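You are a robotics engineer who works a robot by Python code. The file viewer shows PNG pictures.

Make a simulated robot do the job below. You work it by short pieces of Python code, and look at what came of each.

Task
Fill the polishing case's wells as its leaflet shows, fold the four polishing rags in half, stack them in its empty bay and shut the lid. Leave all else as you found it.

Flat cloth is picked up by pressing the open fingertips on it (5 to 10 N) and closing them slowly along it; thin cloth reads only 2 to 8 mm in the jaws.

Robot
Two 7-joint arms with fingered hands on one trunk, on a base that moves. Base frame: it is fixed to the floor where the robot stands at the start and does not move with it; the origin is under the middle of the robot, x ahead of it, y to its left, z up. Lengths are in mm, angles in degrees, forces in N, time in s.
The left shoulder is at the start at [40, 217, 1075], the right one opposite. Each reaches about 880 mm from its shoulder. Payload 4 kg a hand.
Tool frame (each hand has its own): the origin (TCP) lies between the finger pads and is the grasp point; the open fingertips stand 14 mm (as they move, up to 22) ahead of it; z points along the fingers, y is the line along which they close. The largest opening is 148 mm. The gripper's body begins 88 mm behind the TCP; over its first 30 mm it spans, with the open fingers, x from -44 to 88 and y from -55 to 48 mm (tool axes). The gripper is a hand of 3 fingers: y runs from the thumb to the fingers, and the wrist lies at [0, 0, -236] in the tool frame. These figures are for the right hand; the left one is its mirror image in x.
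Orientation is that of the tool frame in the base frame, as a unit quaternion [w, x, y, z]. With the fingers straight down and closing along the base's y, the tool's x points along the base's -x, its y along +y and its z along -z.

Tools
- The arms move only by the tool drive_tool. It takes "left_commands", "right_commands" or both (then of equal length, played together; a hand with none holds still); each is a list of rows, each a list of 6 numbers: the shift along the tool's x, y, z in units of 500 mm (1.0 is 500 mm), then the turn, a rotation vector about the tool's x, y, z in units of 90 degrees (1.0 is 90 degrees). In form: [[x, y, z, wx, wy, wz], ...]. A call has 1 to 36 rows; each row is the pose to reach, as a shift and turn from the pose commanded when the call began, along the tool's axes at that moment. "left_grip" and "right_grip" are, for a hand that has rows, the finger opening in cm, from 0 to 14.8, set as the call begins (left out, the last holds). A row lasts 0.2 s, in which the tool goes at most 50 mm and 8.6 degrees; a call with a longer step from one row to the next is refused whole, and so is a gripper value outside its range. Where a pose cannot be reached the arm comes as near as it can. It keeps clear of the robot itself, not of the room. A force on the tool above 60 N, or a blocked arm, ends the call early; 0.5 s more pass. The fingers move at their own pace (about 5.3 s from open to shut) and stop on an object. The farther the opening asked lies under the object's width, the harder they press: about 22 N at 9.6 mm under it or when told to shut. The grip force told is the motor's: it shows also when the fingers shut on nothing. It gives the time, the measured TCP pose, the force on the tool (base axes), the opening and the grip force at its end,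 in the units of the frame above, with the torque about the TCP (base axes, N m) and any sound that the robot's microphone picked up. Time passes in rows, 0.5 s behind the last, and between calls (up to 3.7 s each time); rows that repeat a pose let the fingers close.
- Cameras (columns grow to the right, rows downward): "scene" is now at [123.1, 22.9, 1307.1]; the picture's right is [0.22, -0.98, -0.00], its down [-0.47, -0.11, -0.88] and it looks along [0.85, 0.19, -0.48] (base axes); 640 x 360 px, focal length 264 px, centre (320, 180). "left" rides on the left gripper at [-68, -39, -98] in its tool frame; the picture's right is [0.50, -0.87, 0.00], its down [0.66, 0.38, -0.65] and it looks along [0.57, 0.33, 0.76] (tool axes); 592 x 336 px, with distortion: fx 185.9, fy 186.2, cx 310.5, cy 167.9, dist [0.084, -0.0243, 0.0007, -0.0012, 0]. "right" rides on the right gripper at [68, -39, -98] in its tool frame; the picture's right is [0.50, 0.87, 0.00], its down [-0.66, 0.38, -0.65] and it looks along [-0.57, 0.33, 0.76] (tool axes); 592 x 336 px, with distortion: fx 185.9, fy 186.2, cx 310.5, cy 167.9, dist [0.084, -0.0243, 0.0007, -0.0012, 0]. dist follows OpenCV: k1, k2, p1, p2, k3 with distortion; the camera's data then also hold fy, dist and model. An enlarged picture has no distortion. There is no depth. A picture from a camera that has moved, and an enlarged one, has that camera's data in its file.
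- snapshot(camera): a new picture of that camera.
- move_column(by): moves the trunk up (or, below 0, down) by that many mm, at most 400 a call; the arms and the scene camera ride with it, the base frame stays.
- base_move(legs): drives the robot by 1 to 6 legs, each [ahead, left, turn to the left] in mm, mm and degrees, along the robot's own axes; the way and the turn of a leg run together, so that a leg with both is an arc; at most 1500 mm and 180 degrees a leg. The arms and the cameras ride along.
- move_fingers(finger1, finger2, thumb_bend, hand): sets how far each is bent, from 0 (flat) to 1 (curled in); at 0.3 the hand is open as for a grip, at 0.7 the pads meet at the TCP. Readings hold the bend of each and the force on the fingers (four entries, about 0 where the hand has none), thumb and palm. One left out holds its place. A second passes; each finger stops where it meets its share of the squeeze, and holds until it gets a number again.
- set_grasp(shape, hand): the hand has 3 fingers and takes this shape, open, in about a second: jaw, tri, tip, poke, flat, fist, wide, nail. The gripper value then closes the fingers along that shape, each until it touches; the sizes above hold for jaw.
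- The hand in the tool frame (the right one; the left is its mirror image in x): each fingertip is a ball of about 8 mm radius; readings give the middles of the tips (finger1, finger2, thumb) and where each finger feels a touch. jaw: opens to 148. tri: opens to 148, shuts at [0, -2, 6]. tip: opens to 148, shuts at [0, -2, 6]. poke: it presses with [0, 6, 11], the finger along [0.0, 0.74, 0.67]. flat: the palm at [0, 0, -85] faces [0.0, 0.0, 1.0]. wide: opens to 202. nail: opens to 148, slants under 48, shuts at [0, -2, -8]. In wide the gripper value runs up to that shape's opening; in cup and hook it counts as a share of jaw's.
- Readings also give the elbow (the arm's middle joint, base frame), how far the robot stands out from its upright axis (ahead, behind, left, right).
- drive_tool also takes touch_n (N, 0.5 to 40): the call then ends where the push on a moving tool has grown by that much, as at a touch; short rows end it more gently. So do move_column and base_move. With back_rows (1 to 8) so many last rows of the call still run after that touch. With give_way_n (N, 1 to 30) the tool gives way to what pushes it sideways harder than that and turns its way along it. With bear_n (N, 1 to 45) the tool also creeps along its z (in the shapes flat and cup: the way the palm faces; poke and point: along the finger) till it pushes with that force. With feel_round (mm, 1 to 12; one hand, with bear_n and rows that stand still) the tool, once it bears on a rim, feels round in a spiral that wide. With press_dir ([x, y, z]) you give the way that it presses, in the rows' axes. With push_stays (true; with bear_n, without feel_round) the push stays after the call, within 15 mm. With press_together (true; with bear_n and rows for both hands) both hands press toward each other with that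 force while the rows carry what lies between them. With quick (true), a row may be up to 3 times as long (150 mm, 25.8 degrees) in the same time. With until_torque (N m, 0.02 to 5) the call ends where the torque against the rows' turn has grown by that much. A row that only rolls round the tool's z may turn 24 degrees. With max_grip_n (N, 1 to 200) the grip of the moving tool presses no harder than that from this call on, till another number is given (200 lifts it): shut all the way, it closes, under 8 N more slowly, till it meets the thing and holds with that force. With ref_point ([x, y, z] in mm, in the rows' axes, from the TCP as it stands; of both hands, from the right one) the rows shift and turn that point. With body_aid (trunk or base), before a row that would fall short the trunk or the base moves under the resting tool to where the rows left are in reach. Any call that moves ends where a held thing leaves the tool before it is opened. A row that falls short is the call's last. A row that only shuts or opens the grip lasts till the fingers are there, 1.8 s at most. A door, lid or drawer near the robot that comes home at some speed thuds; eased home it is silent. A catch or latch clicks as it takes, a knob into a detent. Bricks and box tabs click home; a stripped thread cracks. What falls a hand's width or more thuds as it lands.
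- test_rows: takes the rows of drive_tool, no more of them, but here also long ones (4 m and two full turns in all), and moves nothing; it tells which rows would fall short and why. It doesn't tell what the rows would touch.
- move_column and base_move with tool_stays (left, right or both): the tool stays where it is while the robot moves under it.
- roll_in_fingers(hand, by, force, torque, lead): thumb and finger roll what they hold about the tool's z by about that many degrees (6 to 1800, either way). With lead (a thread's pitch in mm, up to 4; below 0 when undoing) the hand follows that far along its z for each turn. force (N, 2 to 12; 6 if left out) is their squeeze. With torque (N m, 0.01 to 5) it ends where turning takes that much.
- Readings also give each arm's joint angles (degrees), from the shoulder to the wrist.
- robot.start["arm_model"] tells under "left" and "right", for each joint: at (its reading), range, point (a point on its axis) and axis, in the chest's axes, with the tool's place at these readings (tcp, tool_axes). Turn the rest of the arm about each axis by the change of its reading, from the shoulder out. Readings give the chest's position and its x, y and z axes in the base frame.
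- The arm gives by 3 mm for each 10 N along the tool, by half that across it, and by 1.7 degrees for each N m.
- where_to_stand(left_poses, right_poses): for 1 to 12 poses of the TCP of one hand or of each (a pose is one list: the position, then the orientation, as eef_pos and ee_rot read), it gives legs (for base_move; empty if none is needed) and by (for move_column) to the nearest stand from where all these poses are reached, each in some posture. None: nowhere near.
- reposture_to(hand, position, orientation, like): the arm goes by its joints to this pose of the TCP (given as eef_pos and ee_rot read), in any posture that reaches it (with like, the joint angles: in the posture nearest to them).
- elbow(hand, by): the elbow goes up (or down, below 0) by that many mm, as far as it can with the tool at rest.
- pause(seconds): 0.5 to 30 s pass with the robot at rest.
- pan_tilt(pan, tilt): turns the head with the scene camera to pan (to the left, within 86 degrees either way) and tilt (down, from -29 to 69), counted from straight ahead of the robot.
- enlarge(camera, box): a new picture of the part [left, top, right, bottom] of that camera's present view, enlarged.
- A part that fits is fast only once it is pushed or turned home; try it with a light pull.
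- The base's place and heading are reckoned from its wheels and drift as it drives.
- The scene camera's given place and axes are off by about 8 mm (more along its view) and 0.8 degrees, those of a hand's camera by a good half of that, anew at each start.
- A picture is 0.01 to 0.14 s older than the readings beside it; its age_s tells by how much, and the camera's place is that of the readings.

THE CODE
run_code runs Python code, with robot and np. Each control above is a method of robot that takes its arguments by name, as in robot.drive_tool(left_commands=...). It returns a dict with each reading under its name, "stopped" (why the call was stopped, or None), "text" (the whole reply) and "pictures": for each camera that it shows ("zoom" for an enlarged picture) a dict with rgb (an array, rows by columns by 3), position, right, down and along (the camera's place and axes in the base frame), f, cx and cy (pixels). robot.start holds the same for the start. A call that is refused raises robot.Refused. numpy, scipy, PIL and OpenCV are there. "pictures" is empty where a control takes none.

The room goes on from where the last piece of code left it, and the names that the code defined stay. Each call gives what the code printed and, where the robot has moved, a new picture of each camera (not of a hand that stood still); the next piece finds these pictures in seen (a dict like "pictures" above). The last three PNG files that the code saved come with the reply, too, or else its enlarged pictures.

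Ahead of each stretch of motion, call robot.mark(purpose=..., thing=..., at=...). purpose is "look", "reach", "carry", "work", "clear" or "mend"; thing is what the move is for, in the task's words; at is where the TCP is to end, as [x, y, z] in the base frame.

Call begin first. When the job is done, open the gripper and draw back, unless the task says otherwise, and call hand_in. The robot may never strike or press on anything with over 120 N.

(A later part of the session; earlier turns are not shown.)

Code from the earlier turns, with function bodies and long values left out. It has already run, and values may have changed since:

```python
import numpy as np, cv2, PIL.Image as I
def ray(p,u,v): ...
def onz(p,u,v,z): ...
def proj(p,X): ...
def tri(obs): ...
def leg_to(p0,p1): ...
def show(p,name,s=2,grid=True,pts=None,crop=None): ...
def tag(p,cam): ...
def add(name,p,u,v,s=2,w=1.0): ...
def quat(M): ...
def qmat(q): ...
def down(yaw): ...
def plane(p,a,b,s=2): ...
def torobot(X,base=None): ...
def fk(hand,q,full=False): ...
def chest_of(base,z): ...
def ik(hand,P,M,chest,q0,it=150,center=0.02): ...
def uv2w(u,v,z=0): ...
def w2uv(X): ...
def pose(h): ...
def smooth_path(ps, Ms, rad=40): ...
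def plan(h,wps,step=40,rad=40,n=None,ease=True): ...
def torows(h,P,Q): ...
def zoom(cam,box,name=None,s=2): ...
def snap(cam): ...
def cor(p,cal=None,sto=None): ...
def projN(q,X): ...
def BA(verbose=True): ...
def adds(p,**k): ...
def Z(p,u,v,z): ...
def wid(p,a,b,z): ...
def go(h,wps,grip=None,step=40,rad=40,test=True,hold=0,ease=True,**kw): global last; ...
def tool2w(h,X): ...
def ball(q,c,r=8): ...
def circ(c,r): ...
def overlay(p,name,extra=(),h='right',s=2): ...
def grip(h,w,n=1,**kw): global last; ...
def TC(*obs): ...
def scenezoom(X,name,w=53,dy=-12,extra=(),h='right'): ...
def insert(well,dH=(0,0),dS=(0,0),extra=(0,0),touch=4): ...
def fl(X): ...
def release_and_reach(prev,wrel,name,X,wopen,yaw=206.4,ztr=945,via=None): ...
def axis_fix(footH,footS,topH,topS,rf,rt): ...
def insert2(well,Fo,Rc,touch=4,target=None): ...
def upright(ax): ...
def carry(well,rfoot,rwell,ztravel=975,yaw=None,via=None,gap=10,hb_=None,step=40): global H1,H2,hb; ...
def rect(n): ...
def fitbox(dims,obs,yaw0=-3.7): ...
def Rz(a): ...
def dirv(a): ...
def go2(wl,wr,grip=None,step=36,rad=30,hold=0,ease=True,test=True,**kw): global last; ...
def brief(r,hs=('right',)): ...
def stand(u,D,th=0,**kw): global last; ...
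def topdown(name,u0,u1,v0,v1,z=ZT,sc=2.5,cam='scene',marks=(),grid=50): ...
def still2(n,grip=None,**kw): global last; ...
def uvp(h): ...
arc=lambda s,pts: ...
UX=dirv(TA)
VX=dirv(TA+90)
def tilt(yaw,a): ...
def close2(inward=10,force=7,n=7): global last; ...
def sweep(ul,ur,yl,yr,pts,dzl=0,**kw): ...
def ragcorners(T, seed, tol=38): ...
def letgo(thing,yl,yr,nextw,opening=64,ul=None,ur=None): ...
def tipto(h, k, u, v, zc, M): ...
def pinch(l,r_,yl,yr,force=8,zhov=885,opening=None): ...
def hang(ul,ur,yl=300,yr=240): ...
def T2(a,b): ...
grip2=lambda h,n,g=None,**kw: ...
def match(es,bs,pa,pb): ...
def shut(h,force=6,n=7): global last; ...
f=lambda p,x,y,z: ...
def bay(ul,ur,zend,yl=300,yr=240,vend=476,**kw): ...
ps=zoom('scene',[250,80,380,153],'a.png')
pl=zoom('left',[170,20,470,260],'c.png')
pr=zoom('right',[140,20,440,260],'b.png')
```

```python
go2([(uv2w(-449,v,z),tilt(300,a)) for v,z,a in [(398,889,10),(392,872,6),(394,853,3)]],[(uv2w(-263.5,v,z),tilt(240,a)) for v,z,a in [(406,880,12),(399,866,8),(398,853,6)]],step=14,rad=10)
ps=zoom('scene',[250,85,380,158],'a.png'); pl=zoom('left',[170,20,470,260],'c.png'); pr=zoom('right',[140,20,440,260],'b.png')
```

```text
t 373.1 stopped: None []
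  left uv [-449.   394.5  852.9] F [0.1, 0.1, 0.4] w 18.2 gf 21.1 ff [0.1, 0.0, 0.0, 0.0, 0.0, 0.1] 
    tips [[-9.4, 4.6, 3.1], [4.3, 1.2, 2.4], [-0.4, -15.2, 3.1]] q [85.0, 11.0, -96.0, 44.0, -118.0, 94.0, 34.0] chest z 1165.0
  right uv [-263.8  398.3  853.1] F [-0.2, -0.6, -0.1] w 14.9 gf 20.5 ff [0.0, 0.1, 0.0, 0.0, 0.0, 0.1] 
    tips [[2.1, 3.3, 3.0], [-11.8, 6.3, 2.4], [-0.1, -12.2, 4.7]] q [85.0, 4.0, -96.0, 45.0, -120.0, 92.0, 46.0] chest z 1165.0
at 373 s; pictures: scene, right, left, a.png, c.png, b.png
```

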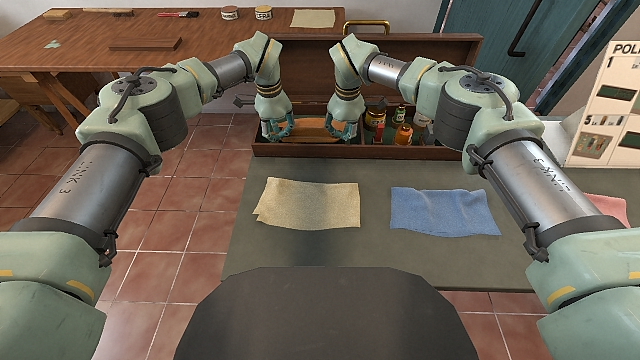

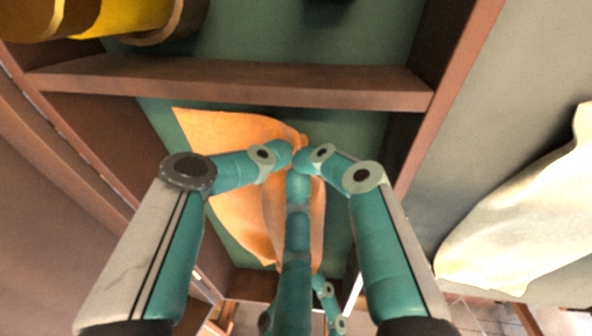

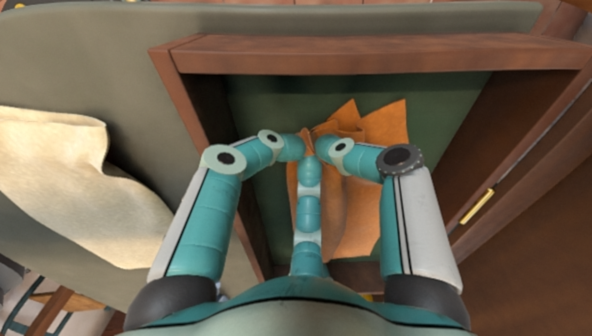

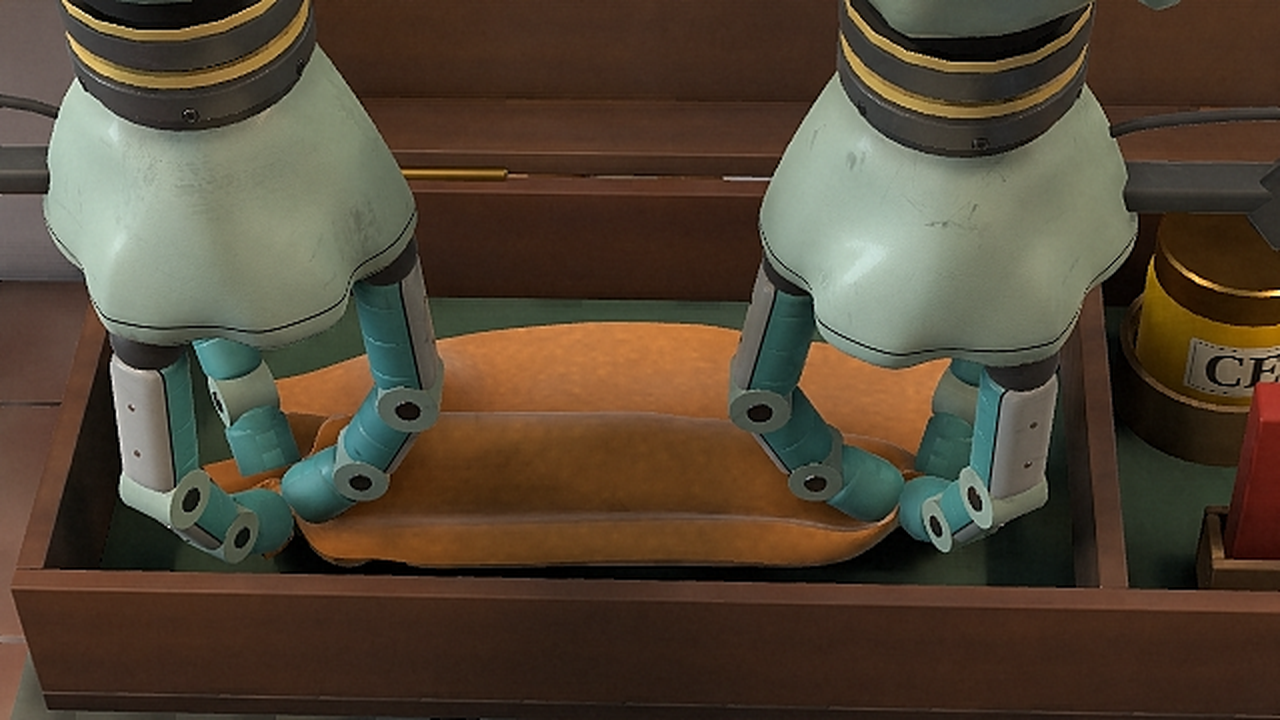

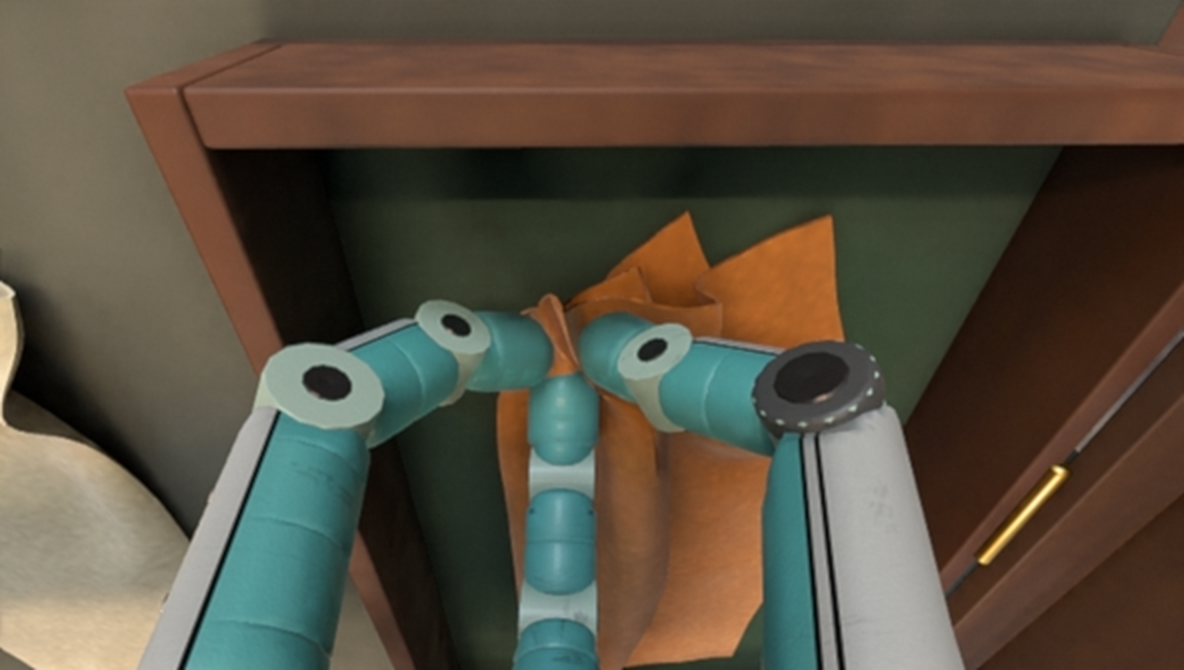

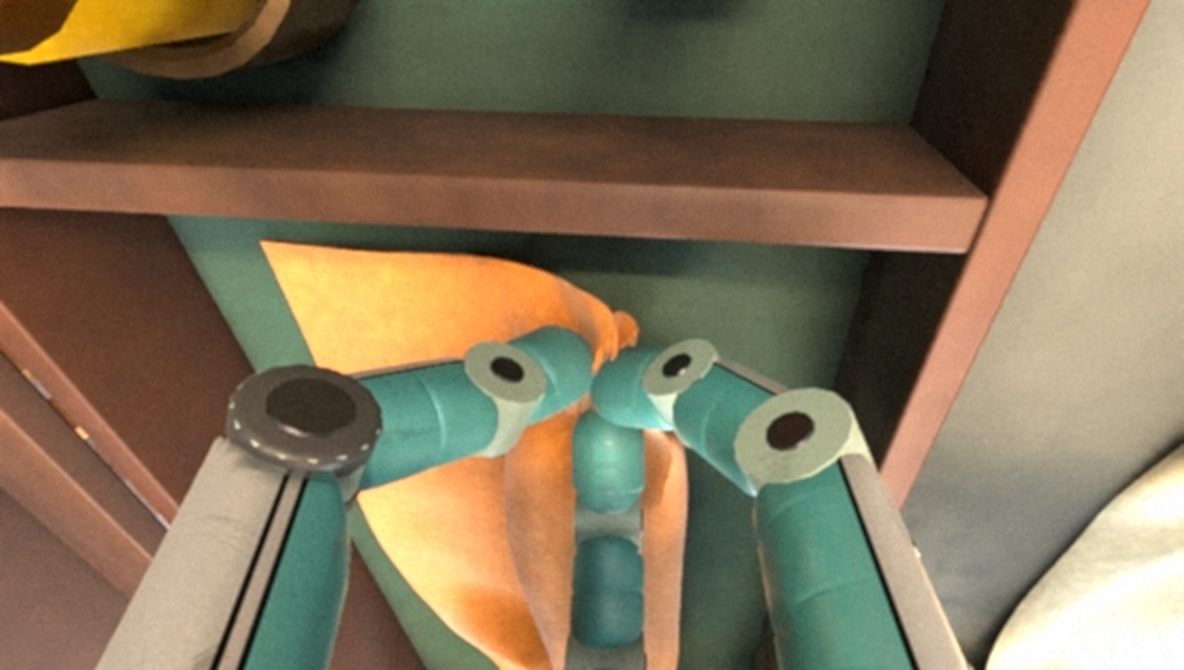

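```python
robot.mark(purpose="clear", thing="folded orange rag", at=fl(uv2w(-263,430,935)))
go2([uv2w(-449,398,858)],[uv2w(-263.5,401,858)],grip=28,step=4,ease=False,hold=1)
go2([uv2w(-449,401,890),(uv2w(-462,420,935),tilt(300,16))],[uv2w(-263.5,404,890),(uv2w(-255,420,935),tilt(240,16))],step=22,rad=15,hold=1)
td=topdown('a.png',-530,-190,320,540,z=830,sc=3.4); pl=zoom('left',[200,30,480,240],'c.png'); pr=zoom('right',[140,30,420,240],'b.png')
```

```text
t 374.1 stopped: None []
  left uv [-448.7  398.3  858. ] F [0.0, -0.3, 0.1] w 29.8 gf 0.0 ff [0.1, 0.1, 0.1, 0.1, 0.0, 0.1] 
    tips [[-20.2, 12.4, 5.4], [18.8, 11.1, 6.2], [-0.1, -22.0, 6.7]] q [86.0, 10.0, -97.0, 42.0, -117.0, 94.0, 32.0] chest z 1164.9
  right uv [-263.6  401.4  857.9] F [-0.4, -0.5, -0.6] w 28.8 gf 0.0 ff [0.1, 0.0, 0.0, 0.1, 0.0, 0.1] 
    tips [[19.8, 10.5, 6.4], [-19.7, 11.7, 5.9], [0.0, -21.7, 6.4]] q [86.0, 4.0, -96.0, 43.0, -120.0, 92.0, 45.0] chest z 1164.9
t 375.8 stopped: None []
  left uv [-461.2  418.6  935.1] F [0.1, -0.1, -0.6] w 29.1 gf 0.1 ff [0.0, 0.0, 0.1, 0.0, 0.0, 0.0] 
    tips [[-19.4, 11.5, 6.1], [18.8, 11.1, 6.2], [-0.5, -22.2, 4.9]] q [92.0, 19.0, -95.0, 62.0, -123.0, 89.0, 46.0] chest z 1164.9
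  right uv [-254.7  418.7  934.9] F [-0.3, -1.0, -1.2] w 29.0 gf 0.0 ff [0.0, 0.0, 0.0, 0.0, 0.1, 0.1] 
    tips [[18.9, 11.1, 5.6], [-19.7, 11.7, 5.9], [0.0, -21.7, 6.4]] q [93.0, 10.0, -96.0, 58.0, -124.0, 91.0, 55.0] chest z 1164.9
at 376 s; pictures: scene, right, left, a.png, c.png, b.png
```

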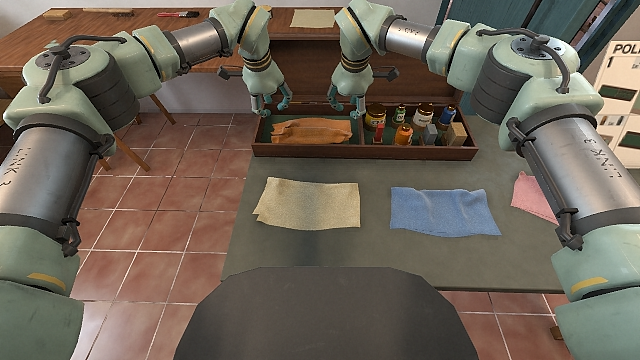

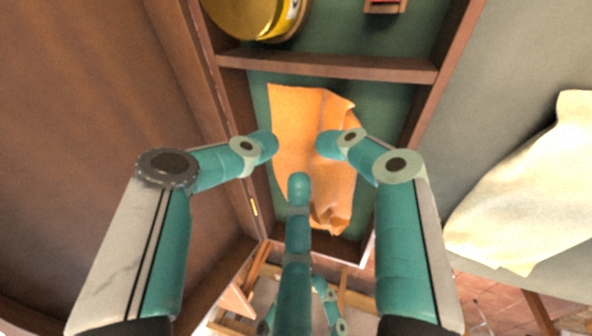

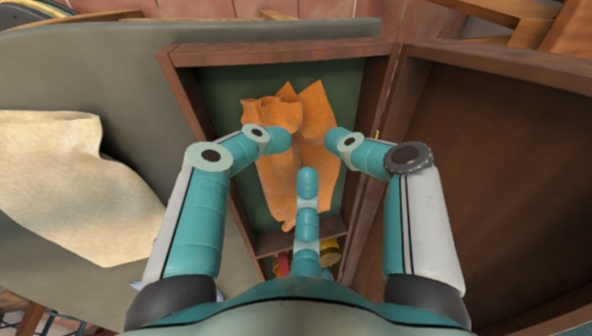

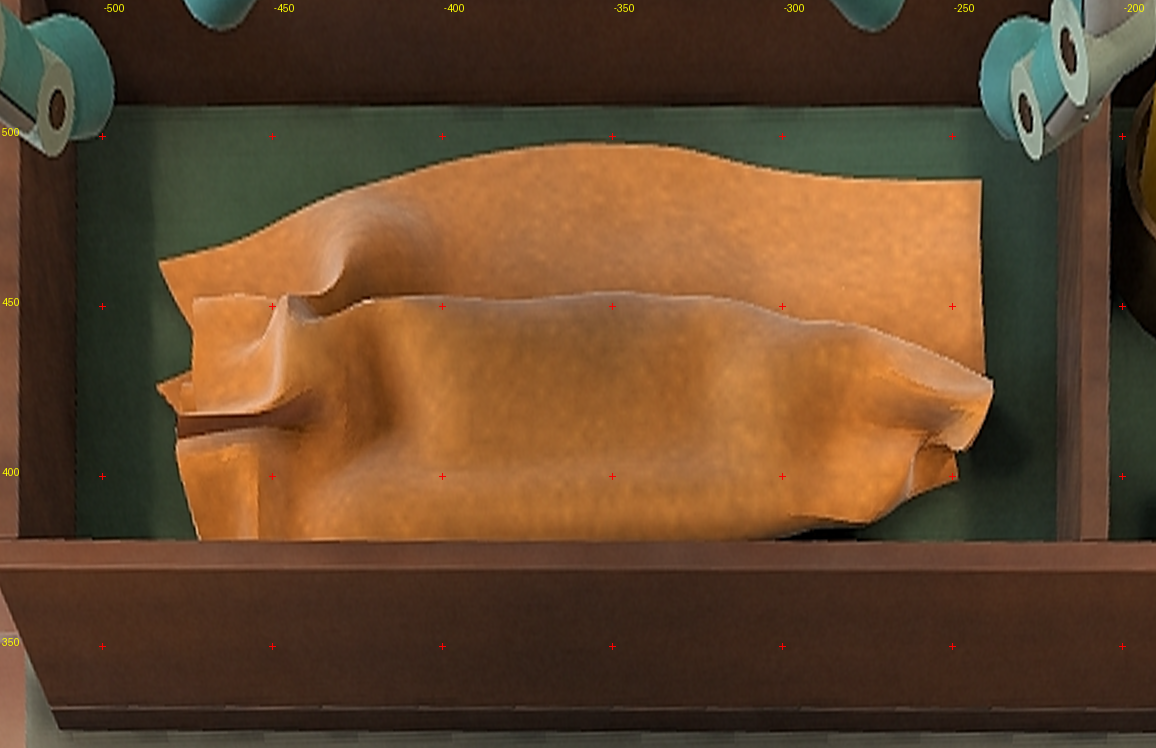

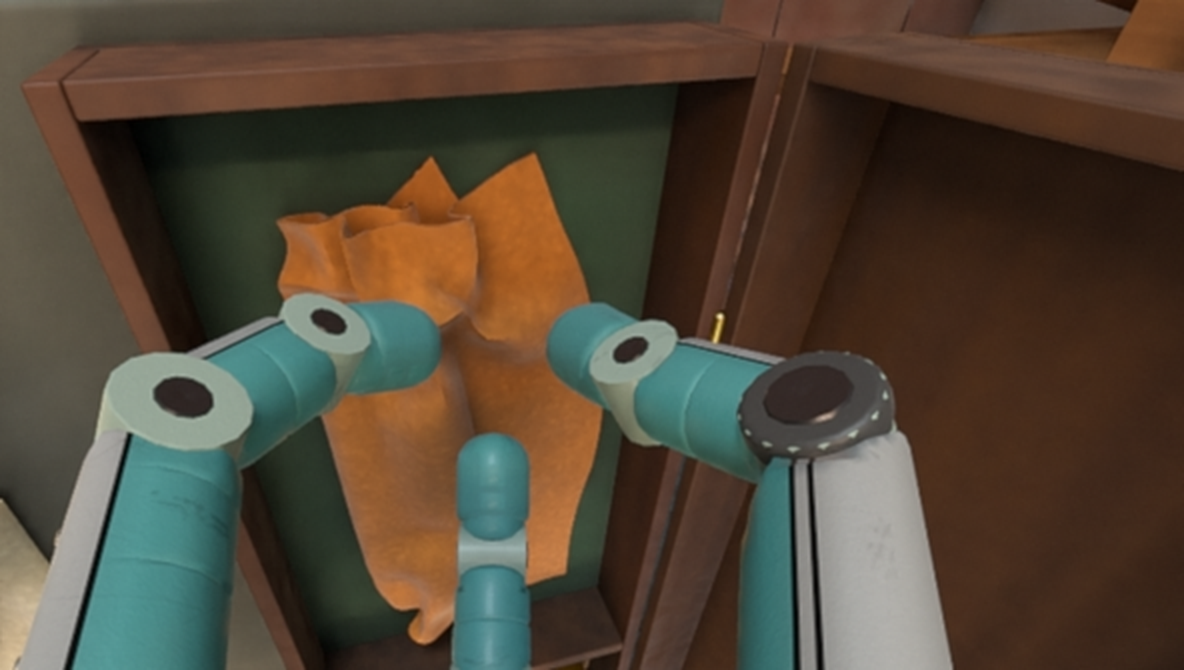

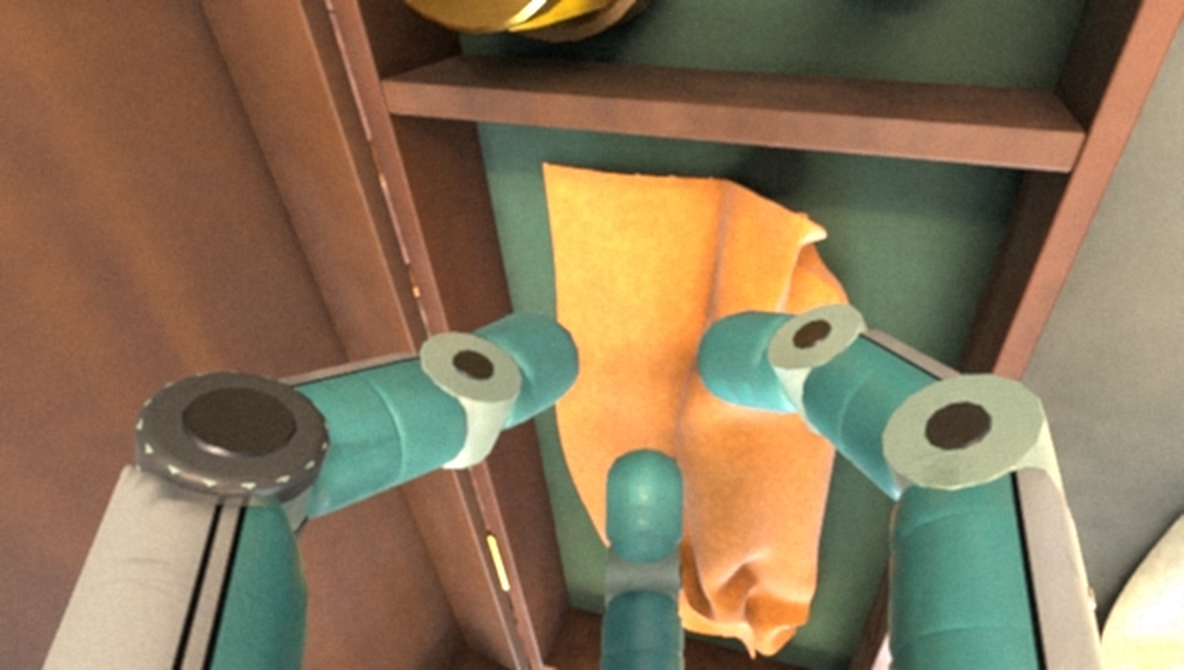

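```python
q=cor(snap('scene')); c=proj(q,uv2w(-455,420,840)); psl=zoom('scene',[c[0]-32,c[1]-19,c[0]+32,c[1]+17],'a.png')
pl=zoom('left',[232,70,352,140],'b.png')
```

```text
at 376 s; pictures: a.png, b.png
```

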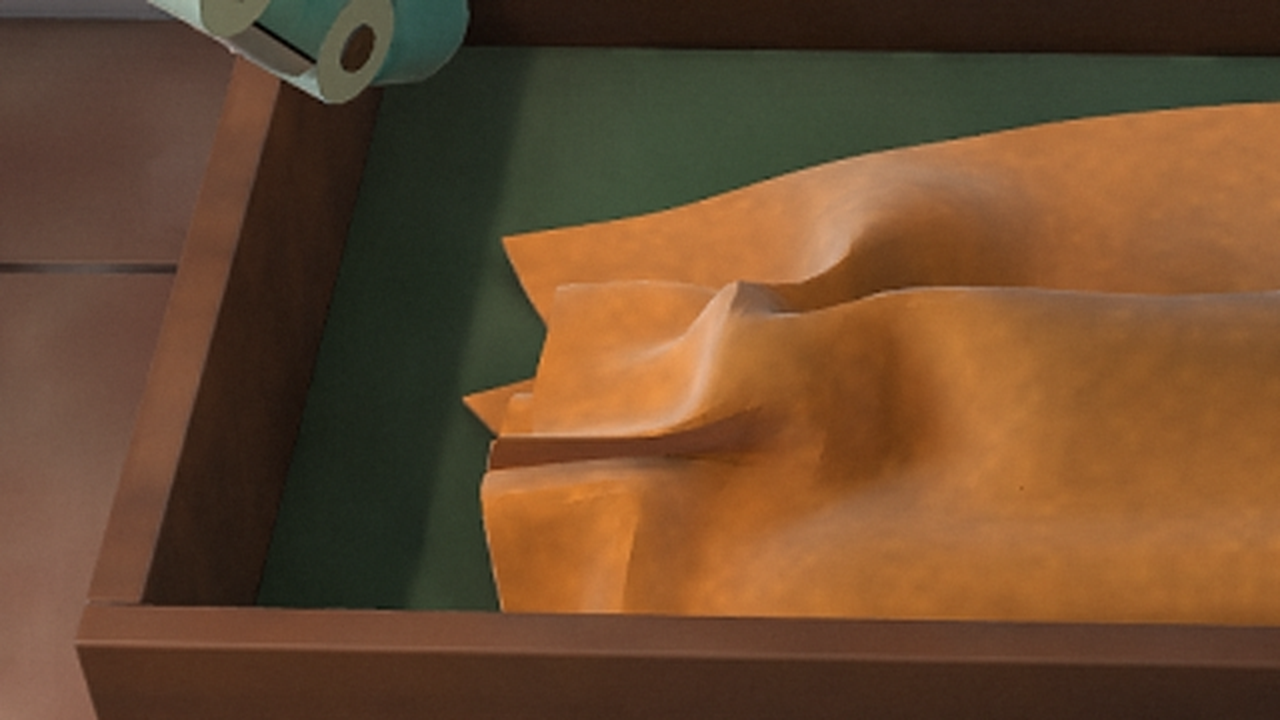

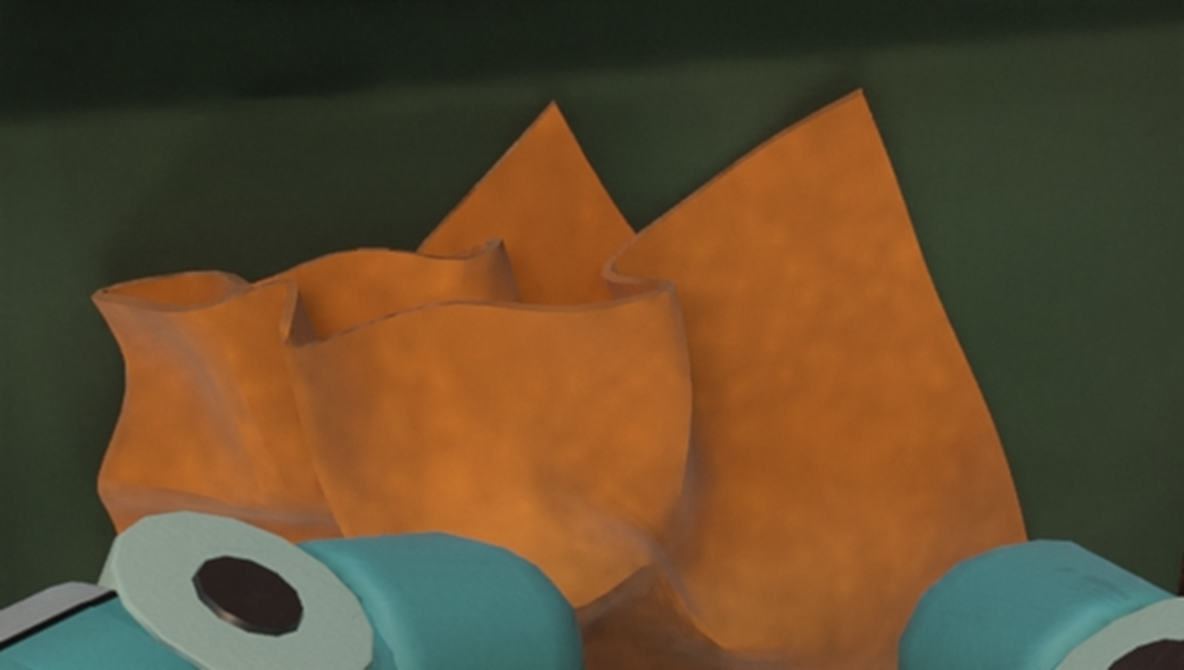

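```python
c=proj(q,uv2w(-265,425,840)); psr=zoom('scene',[c[0]-32,c[1]-19,c[0]+32,c[1]+17],'a.png')
pr=zoom('right',[258,72,378,142],'b.png')
```

```text
at 376 s; pictures: a.png, b.png
```

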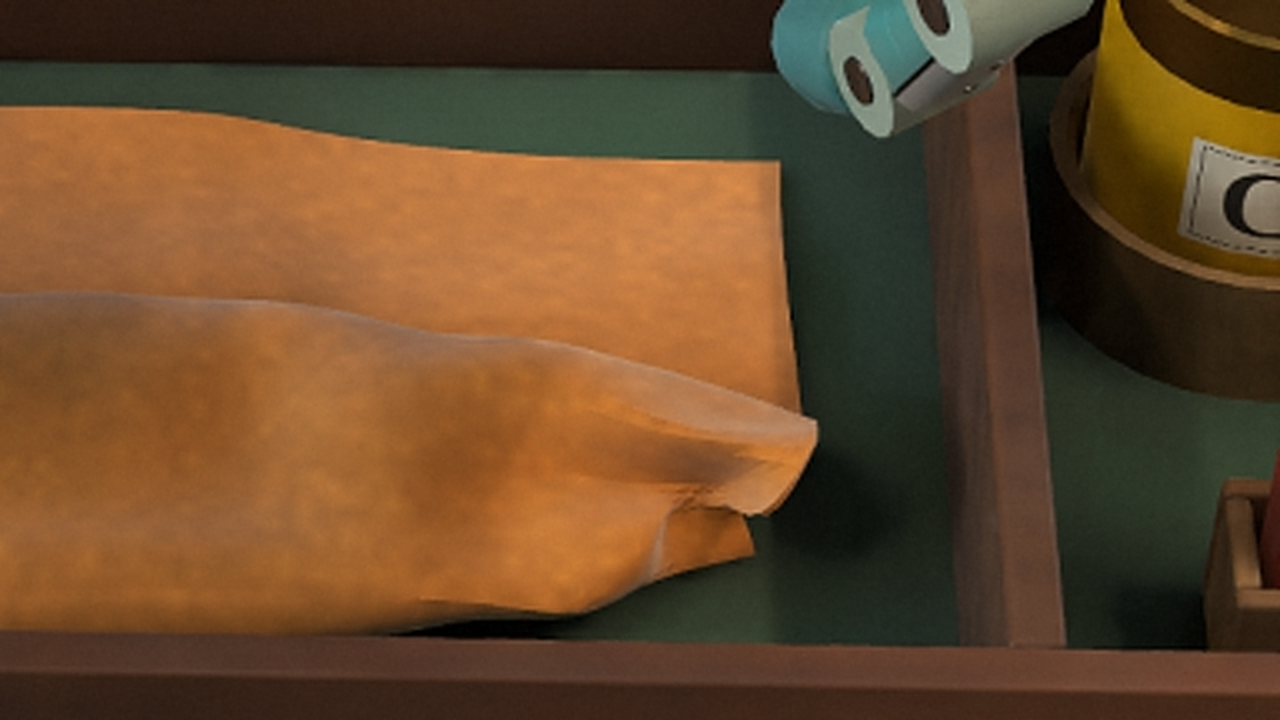

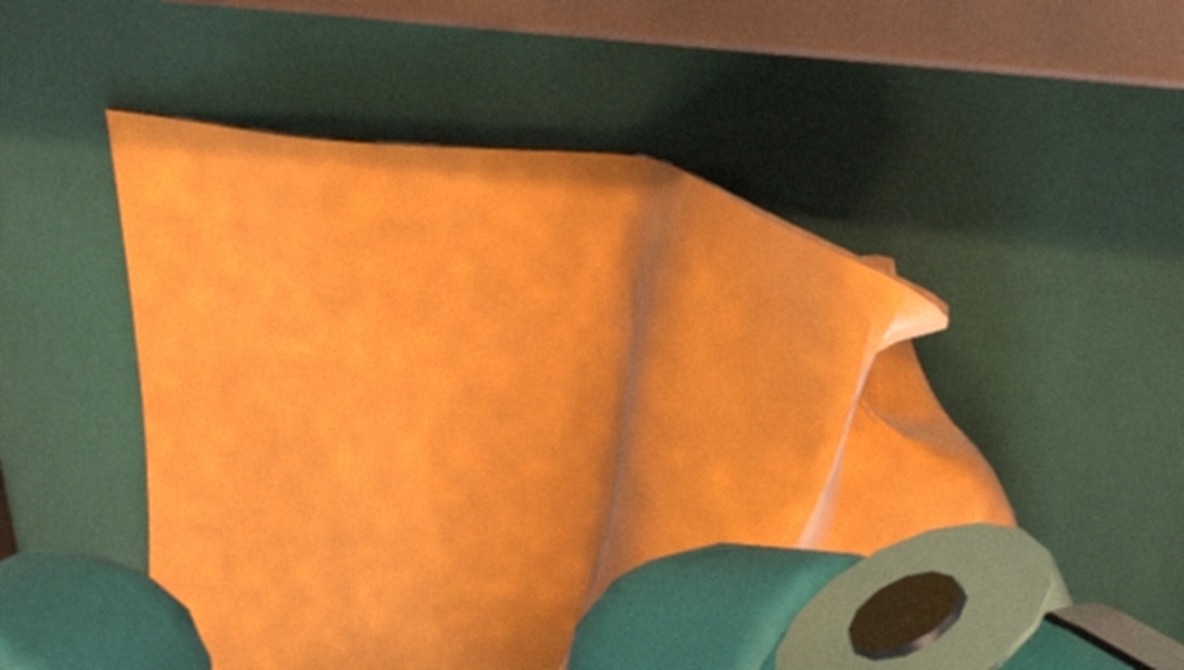

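```python
print('LEFT')
for n,a,b in [('top corner',(502,238),(861,89)),('Z back',(557,287),(672,288)),('ridge2',(497,438),(287,343)),('ridge1',(483,478),(297,281)),('ridge1b',(483,478),(95,297)),('botZ',(512,396),(498,241)),('bot corner',(463,398),(554,101))]:
    print(n,T2((psl,*a),(pl,*b)))
print('RIGHT')
for n,a,b in [('top corner',(780,162),(106,110)),('crest',(816,422),(900,280)),('tip',(765,515),(946,320)),('low',(754,554),(892,258))]:
    print(n,T2((psr,*a),(pr,*b)))
match(np.array([(780,162),(788,300),(802,414),(816,422),(812,450),(765,515)],float),[(400,143),(640,155),(760,205),(860,260),(905,282),(946,310)],psr,pr)
```

```text
LEFT
top corner (array([-482.2,  460.3,  832.5]), ([0.5, 0.5],))
Z back (array([-468. ,  435.1,  845.3]), ([0.8, 0.8],))
ridge2 (array([-469.8,  394.3,  852.5]), ([0.9, 0.9],))
ridge1 (array([-473. ,  396.1,  843.4]), ([1.5, 1.5],))
ridge1b (array([-473. ,  379.9,  854.9]), ([3.6, 3.6],))
botZ (array([-472.9,  417.7,  839.4]), ([1.0, 1.0],))
bot corner (array([-483.3,  426.6,  830.4]), ([0.7, 0.7],))
RIGHT
top corner (array([-241.5,  489.1,  828.4]), ([0.4, 0.4],))
crest (array([-241. ,  397.5,  857. ]), ([0.7, 0.7],))
tip (array([-248.3,  393. ,  843.9]), ([0.5, 0.5],))
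low (array([-248.4,  400.2,  829.2]), ([0.4, 0.4],))
(400, 143) (0.1, [-241.5, 453.6, 830.7], [788.0, 301.0])
(640, 155) (0.0, [-240.1, 427.1, 831.7], [804.0, 415.0])
(760, 205) (0.0, [-239.9, 412.5, 843.1], [815.0, 426.0])
(860, 260) (0.0, [-241.2, 401.5, 850.9], [814.0, 437.0])
(905, 282) (0.0, [-247.4, 398.0, 838.9], [765.0, 515.0])
(946, 310) (0.0, [-242.2, 392.7, 857.9], [813.0, 443.0])
at 376 s; pictures: none, as the robot has not moved
```

```python
robot.mark(purpose="mend", thing="folded orange rag", at=fl(uv2w(-480,423,840)))
last=robot.set_grasp(shape='poke',hand='left'); last=robot.set_grasp(shape='poke',hand='right')
for h in ('left','right'): print(h,last[h+'_fingertips'],last[h+'_bend'],last[h+'_gripper_width'])
ps=zoom('scene',[225,55,395,150],'a.png'); pl=zoom('left',[100,20,520,336],'c.png')
```

```text
left [[-17.3, 9.9, -31.2], [15.4, 8.2, -32.1], [0.4, 0.7, 5.7]] [0.78, 0.78, 0.91] 0.0
right [[16.2, 7.8, -31.2], [-15.2, 8.9, -30.4], [0.2, 5.2, 3.9]] [0.78, 0.78, 0.92] 0.0
at 379 s; pictures: scene, right, left, a.png, c.png
```

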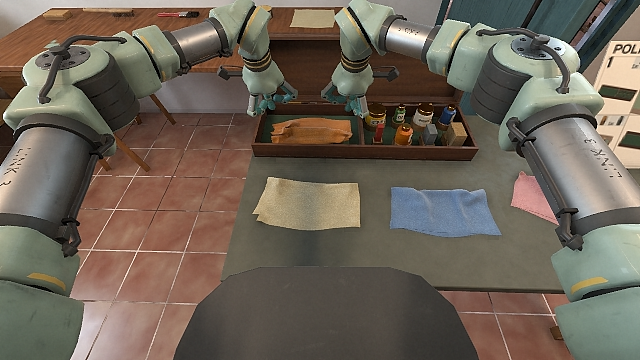

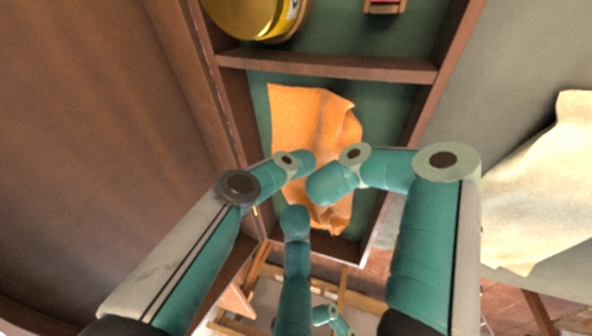

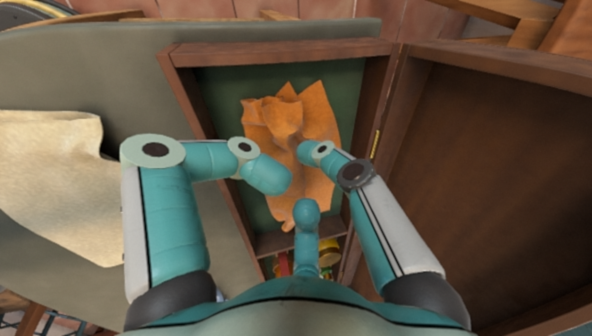

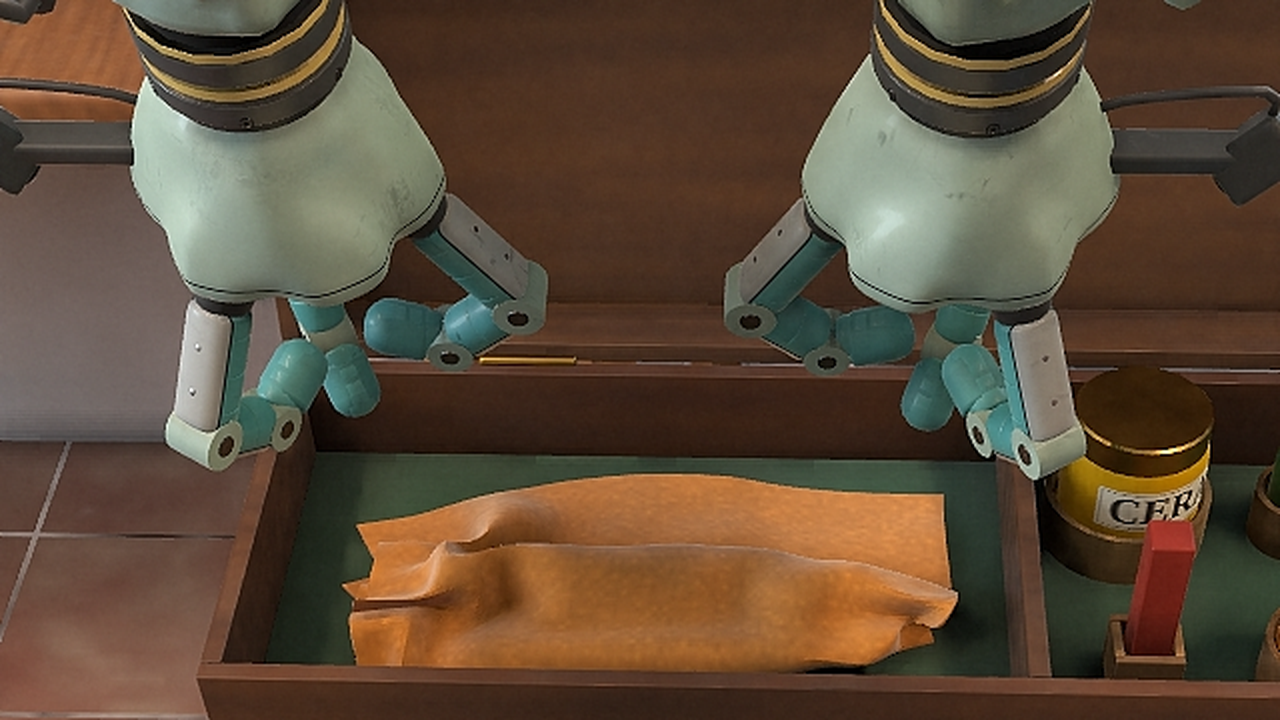

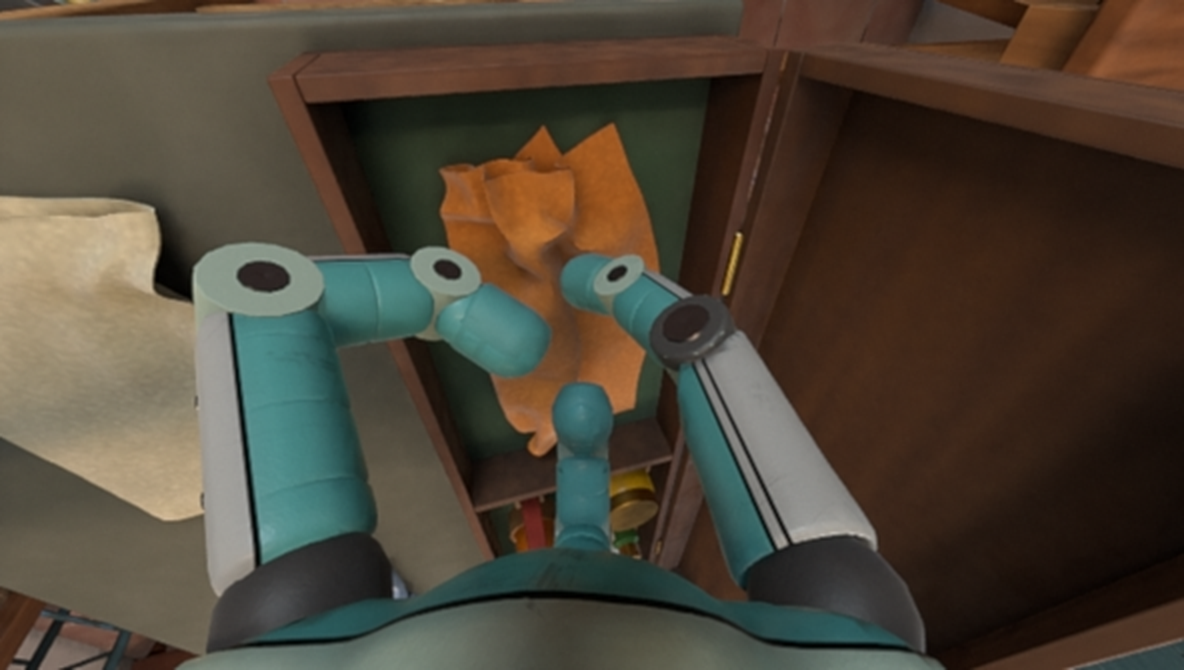

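```python
last=robot.set_grasp(shape='jaw',hand='left'); last=robot.set_grasp(shape='jaw',hand='right')
ML=tilt(300,20); MR=tilt(240,9)
go2([(uv2w(-461,453,885),ML)],[(uv2w(-260,432,885),MR)],grip=3,step=8,hold=6)
print(last['left_fingertips'],last['right_fingertips'])
for h,M in (('left',ML),('right',MR)): print([np.round([(M@np.array(t))@UX,(M@np.array(t))@VX,(M@np.array(t))[2]],1).tolist() for t in last[h+'_fingertips']])
```

```text
t 384.6 stopped: None []
  left uv [-462.3  453.7  885.1] F [-0.1, -0.3, 0.4] w 54.9 gf 0.0 ff [0.0, 0.0, 0.0, 0.1, 0.0, 0.1] 
    tips [[-30.3, 16.5, 6.5], [29.4, 17.7, 5.4], [0.3, -39.0, 6.4]] q [86.0, 15.0, -94.0, 51.0, -125.0, 80.0, 45.0] chest z 1164.9
  right uv [-260.9  434.8  884.7] F [-0.3, -0.6, 0.2] w 46.7 gf 0.0 ff [0.0, 0.0, 0.0, 0.0, 0.0, 0.0] 
    tips [[24.9, 15.1, 5.8], [-25.9, 15.2, 6.4], [0.6, -34.4, 5.7]] q [87.0, -2.0, -96.0, 28.0, -118.0, 92.0, 36.0] chest z 1164.9
[[-30.3, 16.5, 6.5], [29.4, 17.7, 5.4], [0.3, -39.0, 6.4]] [[24.9, 15.1, 5.8], [-25.9, 15.2, 6.4], [0.6, -34.4, 5.7]]
[[-18.0, -25.4, -16.2], [34.3, 1.3, -5.3], [-19.2, 34.1, 5.6]]
[[14.0, -24.3, -9.7], [-30.0, 0.8, -6.4], [17.7, 30.0, -1.0]]
at 385 s; pictures: scene, right, left
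```

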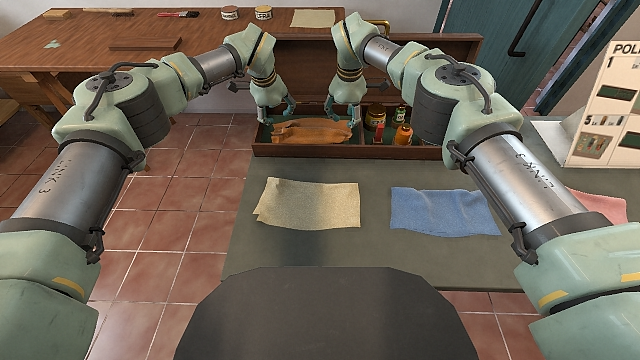

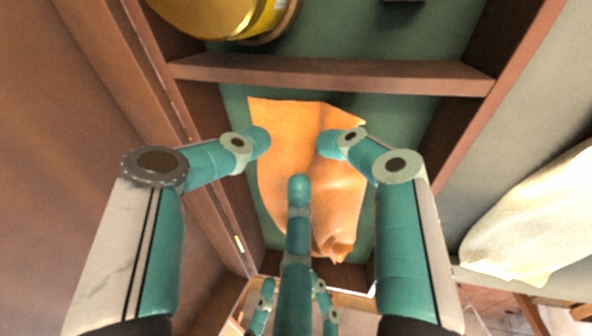

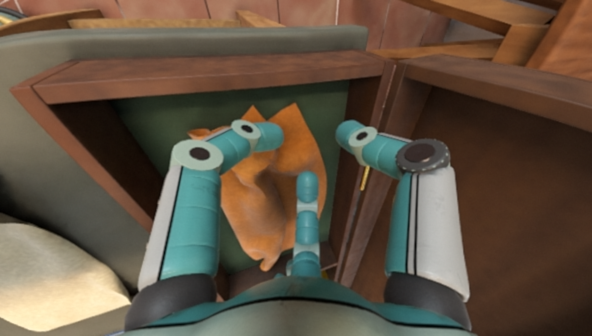

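```python
still2(1,grip=3)
print(last['left_gripper_width'],last['right_gripper_width'])
if max(last['left_gripper_width'],last['right_gripper_width'])<8:
    go2([tipto('left',0,-466,453,838,ML)],[tipto('right',0,-256,432,839.5,MR)],step=12,touch_n=6)
    ps=zoom('scene',[250,85,380,158],'a.png'); pl=zoom('left',[170,20,470,260],'c.png'); pr=zoom('right',[140,20,440,260],'b.png')
```

```text
t 387.1 stopped: None []
  left uv [-462.3  453.7  885.1] F [-0.3, -0.1, 0.5] w 3.5 gf 0.1 ff [0.1, 0.0, 0.0, 0.1, 0.0, 0.0] 
    tips [[-6.9, 3.4, 5.8], [5.9, 3.5, 5.3], [-0.2, -8.4, 5.1]] q [86.0, 15.0, -94.0, 51.0, -125.0, 80.0, 45.0] chest z 1164.9
  right uv [-260.9  434.8  884.7] F [-0.5, -0.6, -0.1] w 2.4 gf 0.2 ff [0.1, 0.1, 0.1, 0.1, 0.0, 0.1] 
    tips [[8.2, 5.0, 6.1], [-7.2, 5.7, 5.9], [0.0, -8.6, 6.6]] q [87.0, -2.0, -96.0, 28.0, -118.0, 92.0, 36.0] chest z 1164.9
3.5 2.4
TEST: right hand would fall short: row 4, 5 (row 4: the arm is stretched; short by 6.0 mm and 0.0 degrees; the last pose is in reach with the trunk moved by -50.0 mm; with body_aid the robot looks for a place from which the rows are in reach)
left fingertips at the last pose, as now bent (base frame): [[717.0, 35.0, 838.0], [728.0, 40.0, 841.0], [717.0, 48.0, 843.0]]
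right fingertips at the last pose, as now bent (base frame): [[925.0, -2.0, 840.0], [912.0, 6.0, 841.0], [926.0, 13.0, 842.0]]
Traceback (most recent call last):
  File "code139", line 4, in <module>
    go2([tipto('left',0,-466,453,838,ML)],[tipto('right',0,-256,432,839.5,MR)],step=12,touch_n=6)
    ~~~^^^^^^^^^^^^^^^^^^^^^^^^^^^^^^^^^^^^^^^^^^^^^^^^^^^^^^^^^^^^^^^^^^^^^^^^^^^^^^^^^^^^^^^^^^
  File "code55", line 10, in go2
    if 'short' in t['text'] or 'every row is in reach' not in t['text']: print('TEST:',t['text']); raise RuntimeError('rows fall short')
                                                                                                   ^^^^^^^^^^^^^^^^^^^^^^^^^^^^^^^^^^^^^
RuntimeError: rows fall short
at 387 s; pictures: scene, right, left
```

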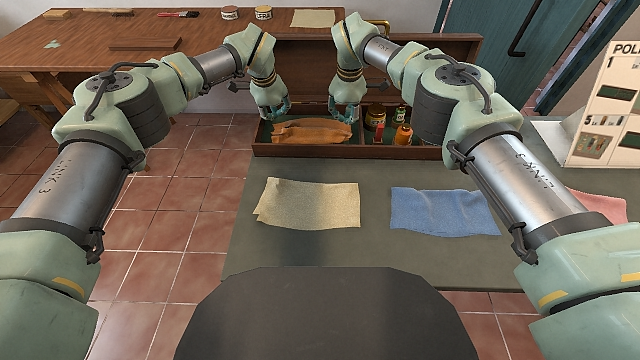

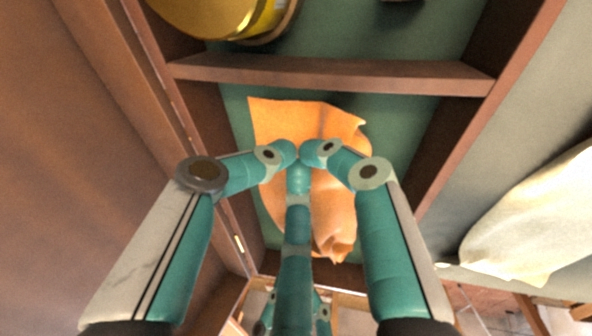

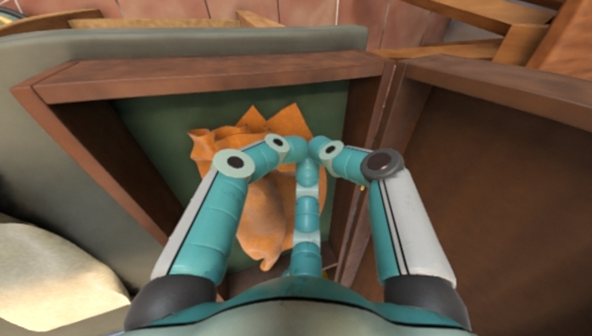

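```python
MR=tilt(240,14)
go2([tipto('left',0,-466,452,837.3,ML)],[tipto('right',0,-256,430,838.8,MR)],step=12)
go2([tipto('left',0,-461,477,837.3,tilt(300,23))],[tipto('right',0,-256,390,838.8,tilt(240,2))],step=6,ease=False)
ps=zoom('scene',[250,85,380,158],'a.png'); pl=zoom('left',[130,20,470,260],'c.png'); pr=zoom('right',[140,20,440,260],'b.png')
```

```text
t 388.6 stopped: None []
  left uv [-461.   456.2  845.7] F [-0.8, -0.2, 1.5] w 2.1 gf 0.0 ff [0.0, 0.0, 0.1, 0.1, 0.0, 0.0] 
    tips [[-8.2, 4.4, 5.9], [8.2, 4.1, 5.4], [0.2, -9.2, 6.4]] q [82.0, 13.0, -94.0, 48.0, -125.0, 76.0, 45.0] chest z 1165.0
  right uv [-260.2  434.3  847.2] F [0.2, -0.9, -0.8] w 2.4 gf 0.0 ff [0.0, 0.0, 0.1, 0.1, 0.0, 0.0] 
    tips [[8.2, 5.0, 6.1], [-7.2, 5.7, 5.9], [0.0, -8.6, 6.6]] q [84.0, 3.0, -96.0, 40.0, -122.0, 84.0, 48.0] chest z 1165.0
t 390.8 stopped: None []
  left uv [-456.4  483.   845.8] F [-0.7, -2.0, 3.0] w 2.2 gf 0.1 ff [0.1, 0.0, 0.1, 0.0, 0.1, 0.0] 
    tips [[-8.3, 5.2, 6.1], [8.2, 4.1, 5.4], [0.2, -9.2, 6.4]] q [82.0, 8.0, -92.0, 35.0, -123.0, 72.0, 39.0] chest z 1165.0
  right uv [-260.6  399.3  845.4] F [-0.1, 1.8, 0.7] w 1.9 gf 0.1 ff [0.1, 0.0, 0.1, 0.1, 0.0, 0.0] 
    tips [[7.9, 4.5, 5.8], [-7.4, 4.3, 6.6], [0.0, -8.6, 6.6]] q [84.0, -0.0, -97.0, 32.0, -116.0, 94.0, 36.0] chest z 1165.0
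at 391 s; pictures: scene, right, left, a.png, c.png, b.png
```

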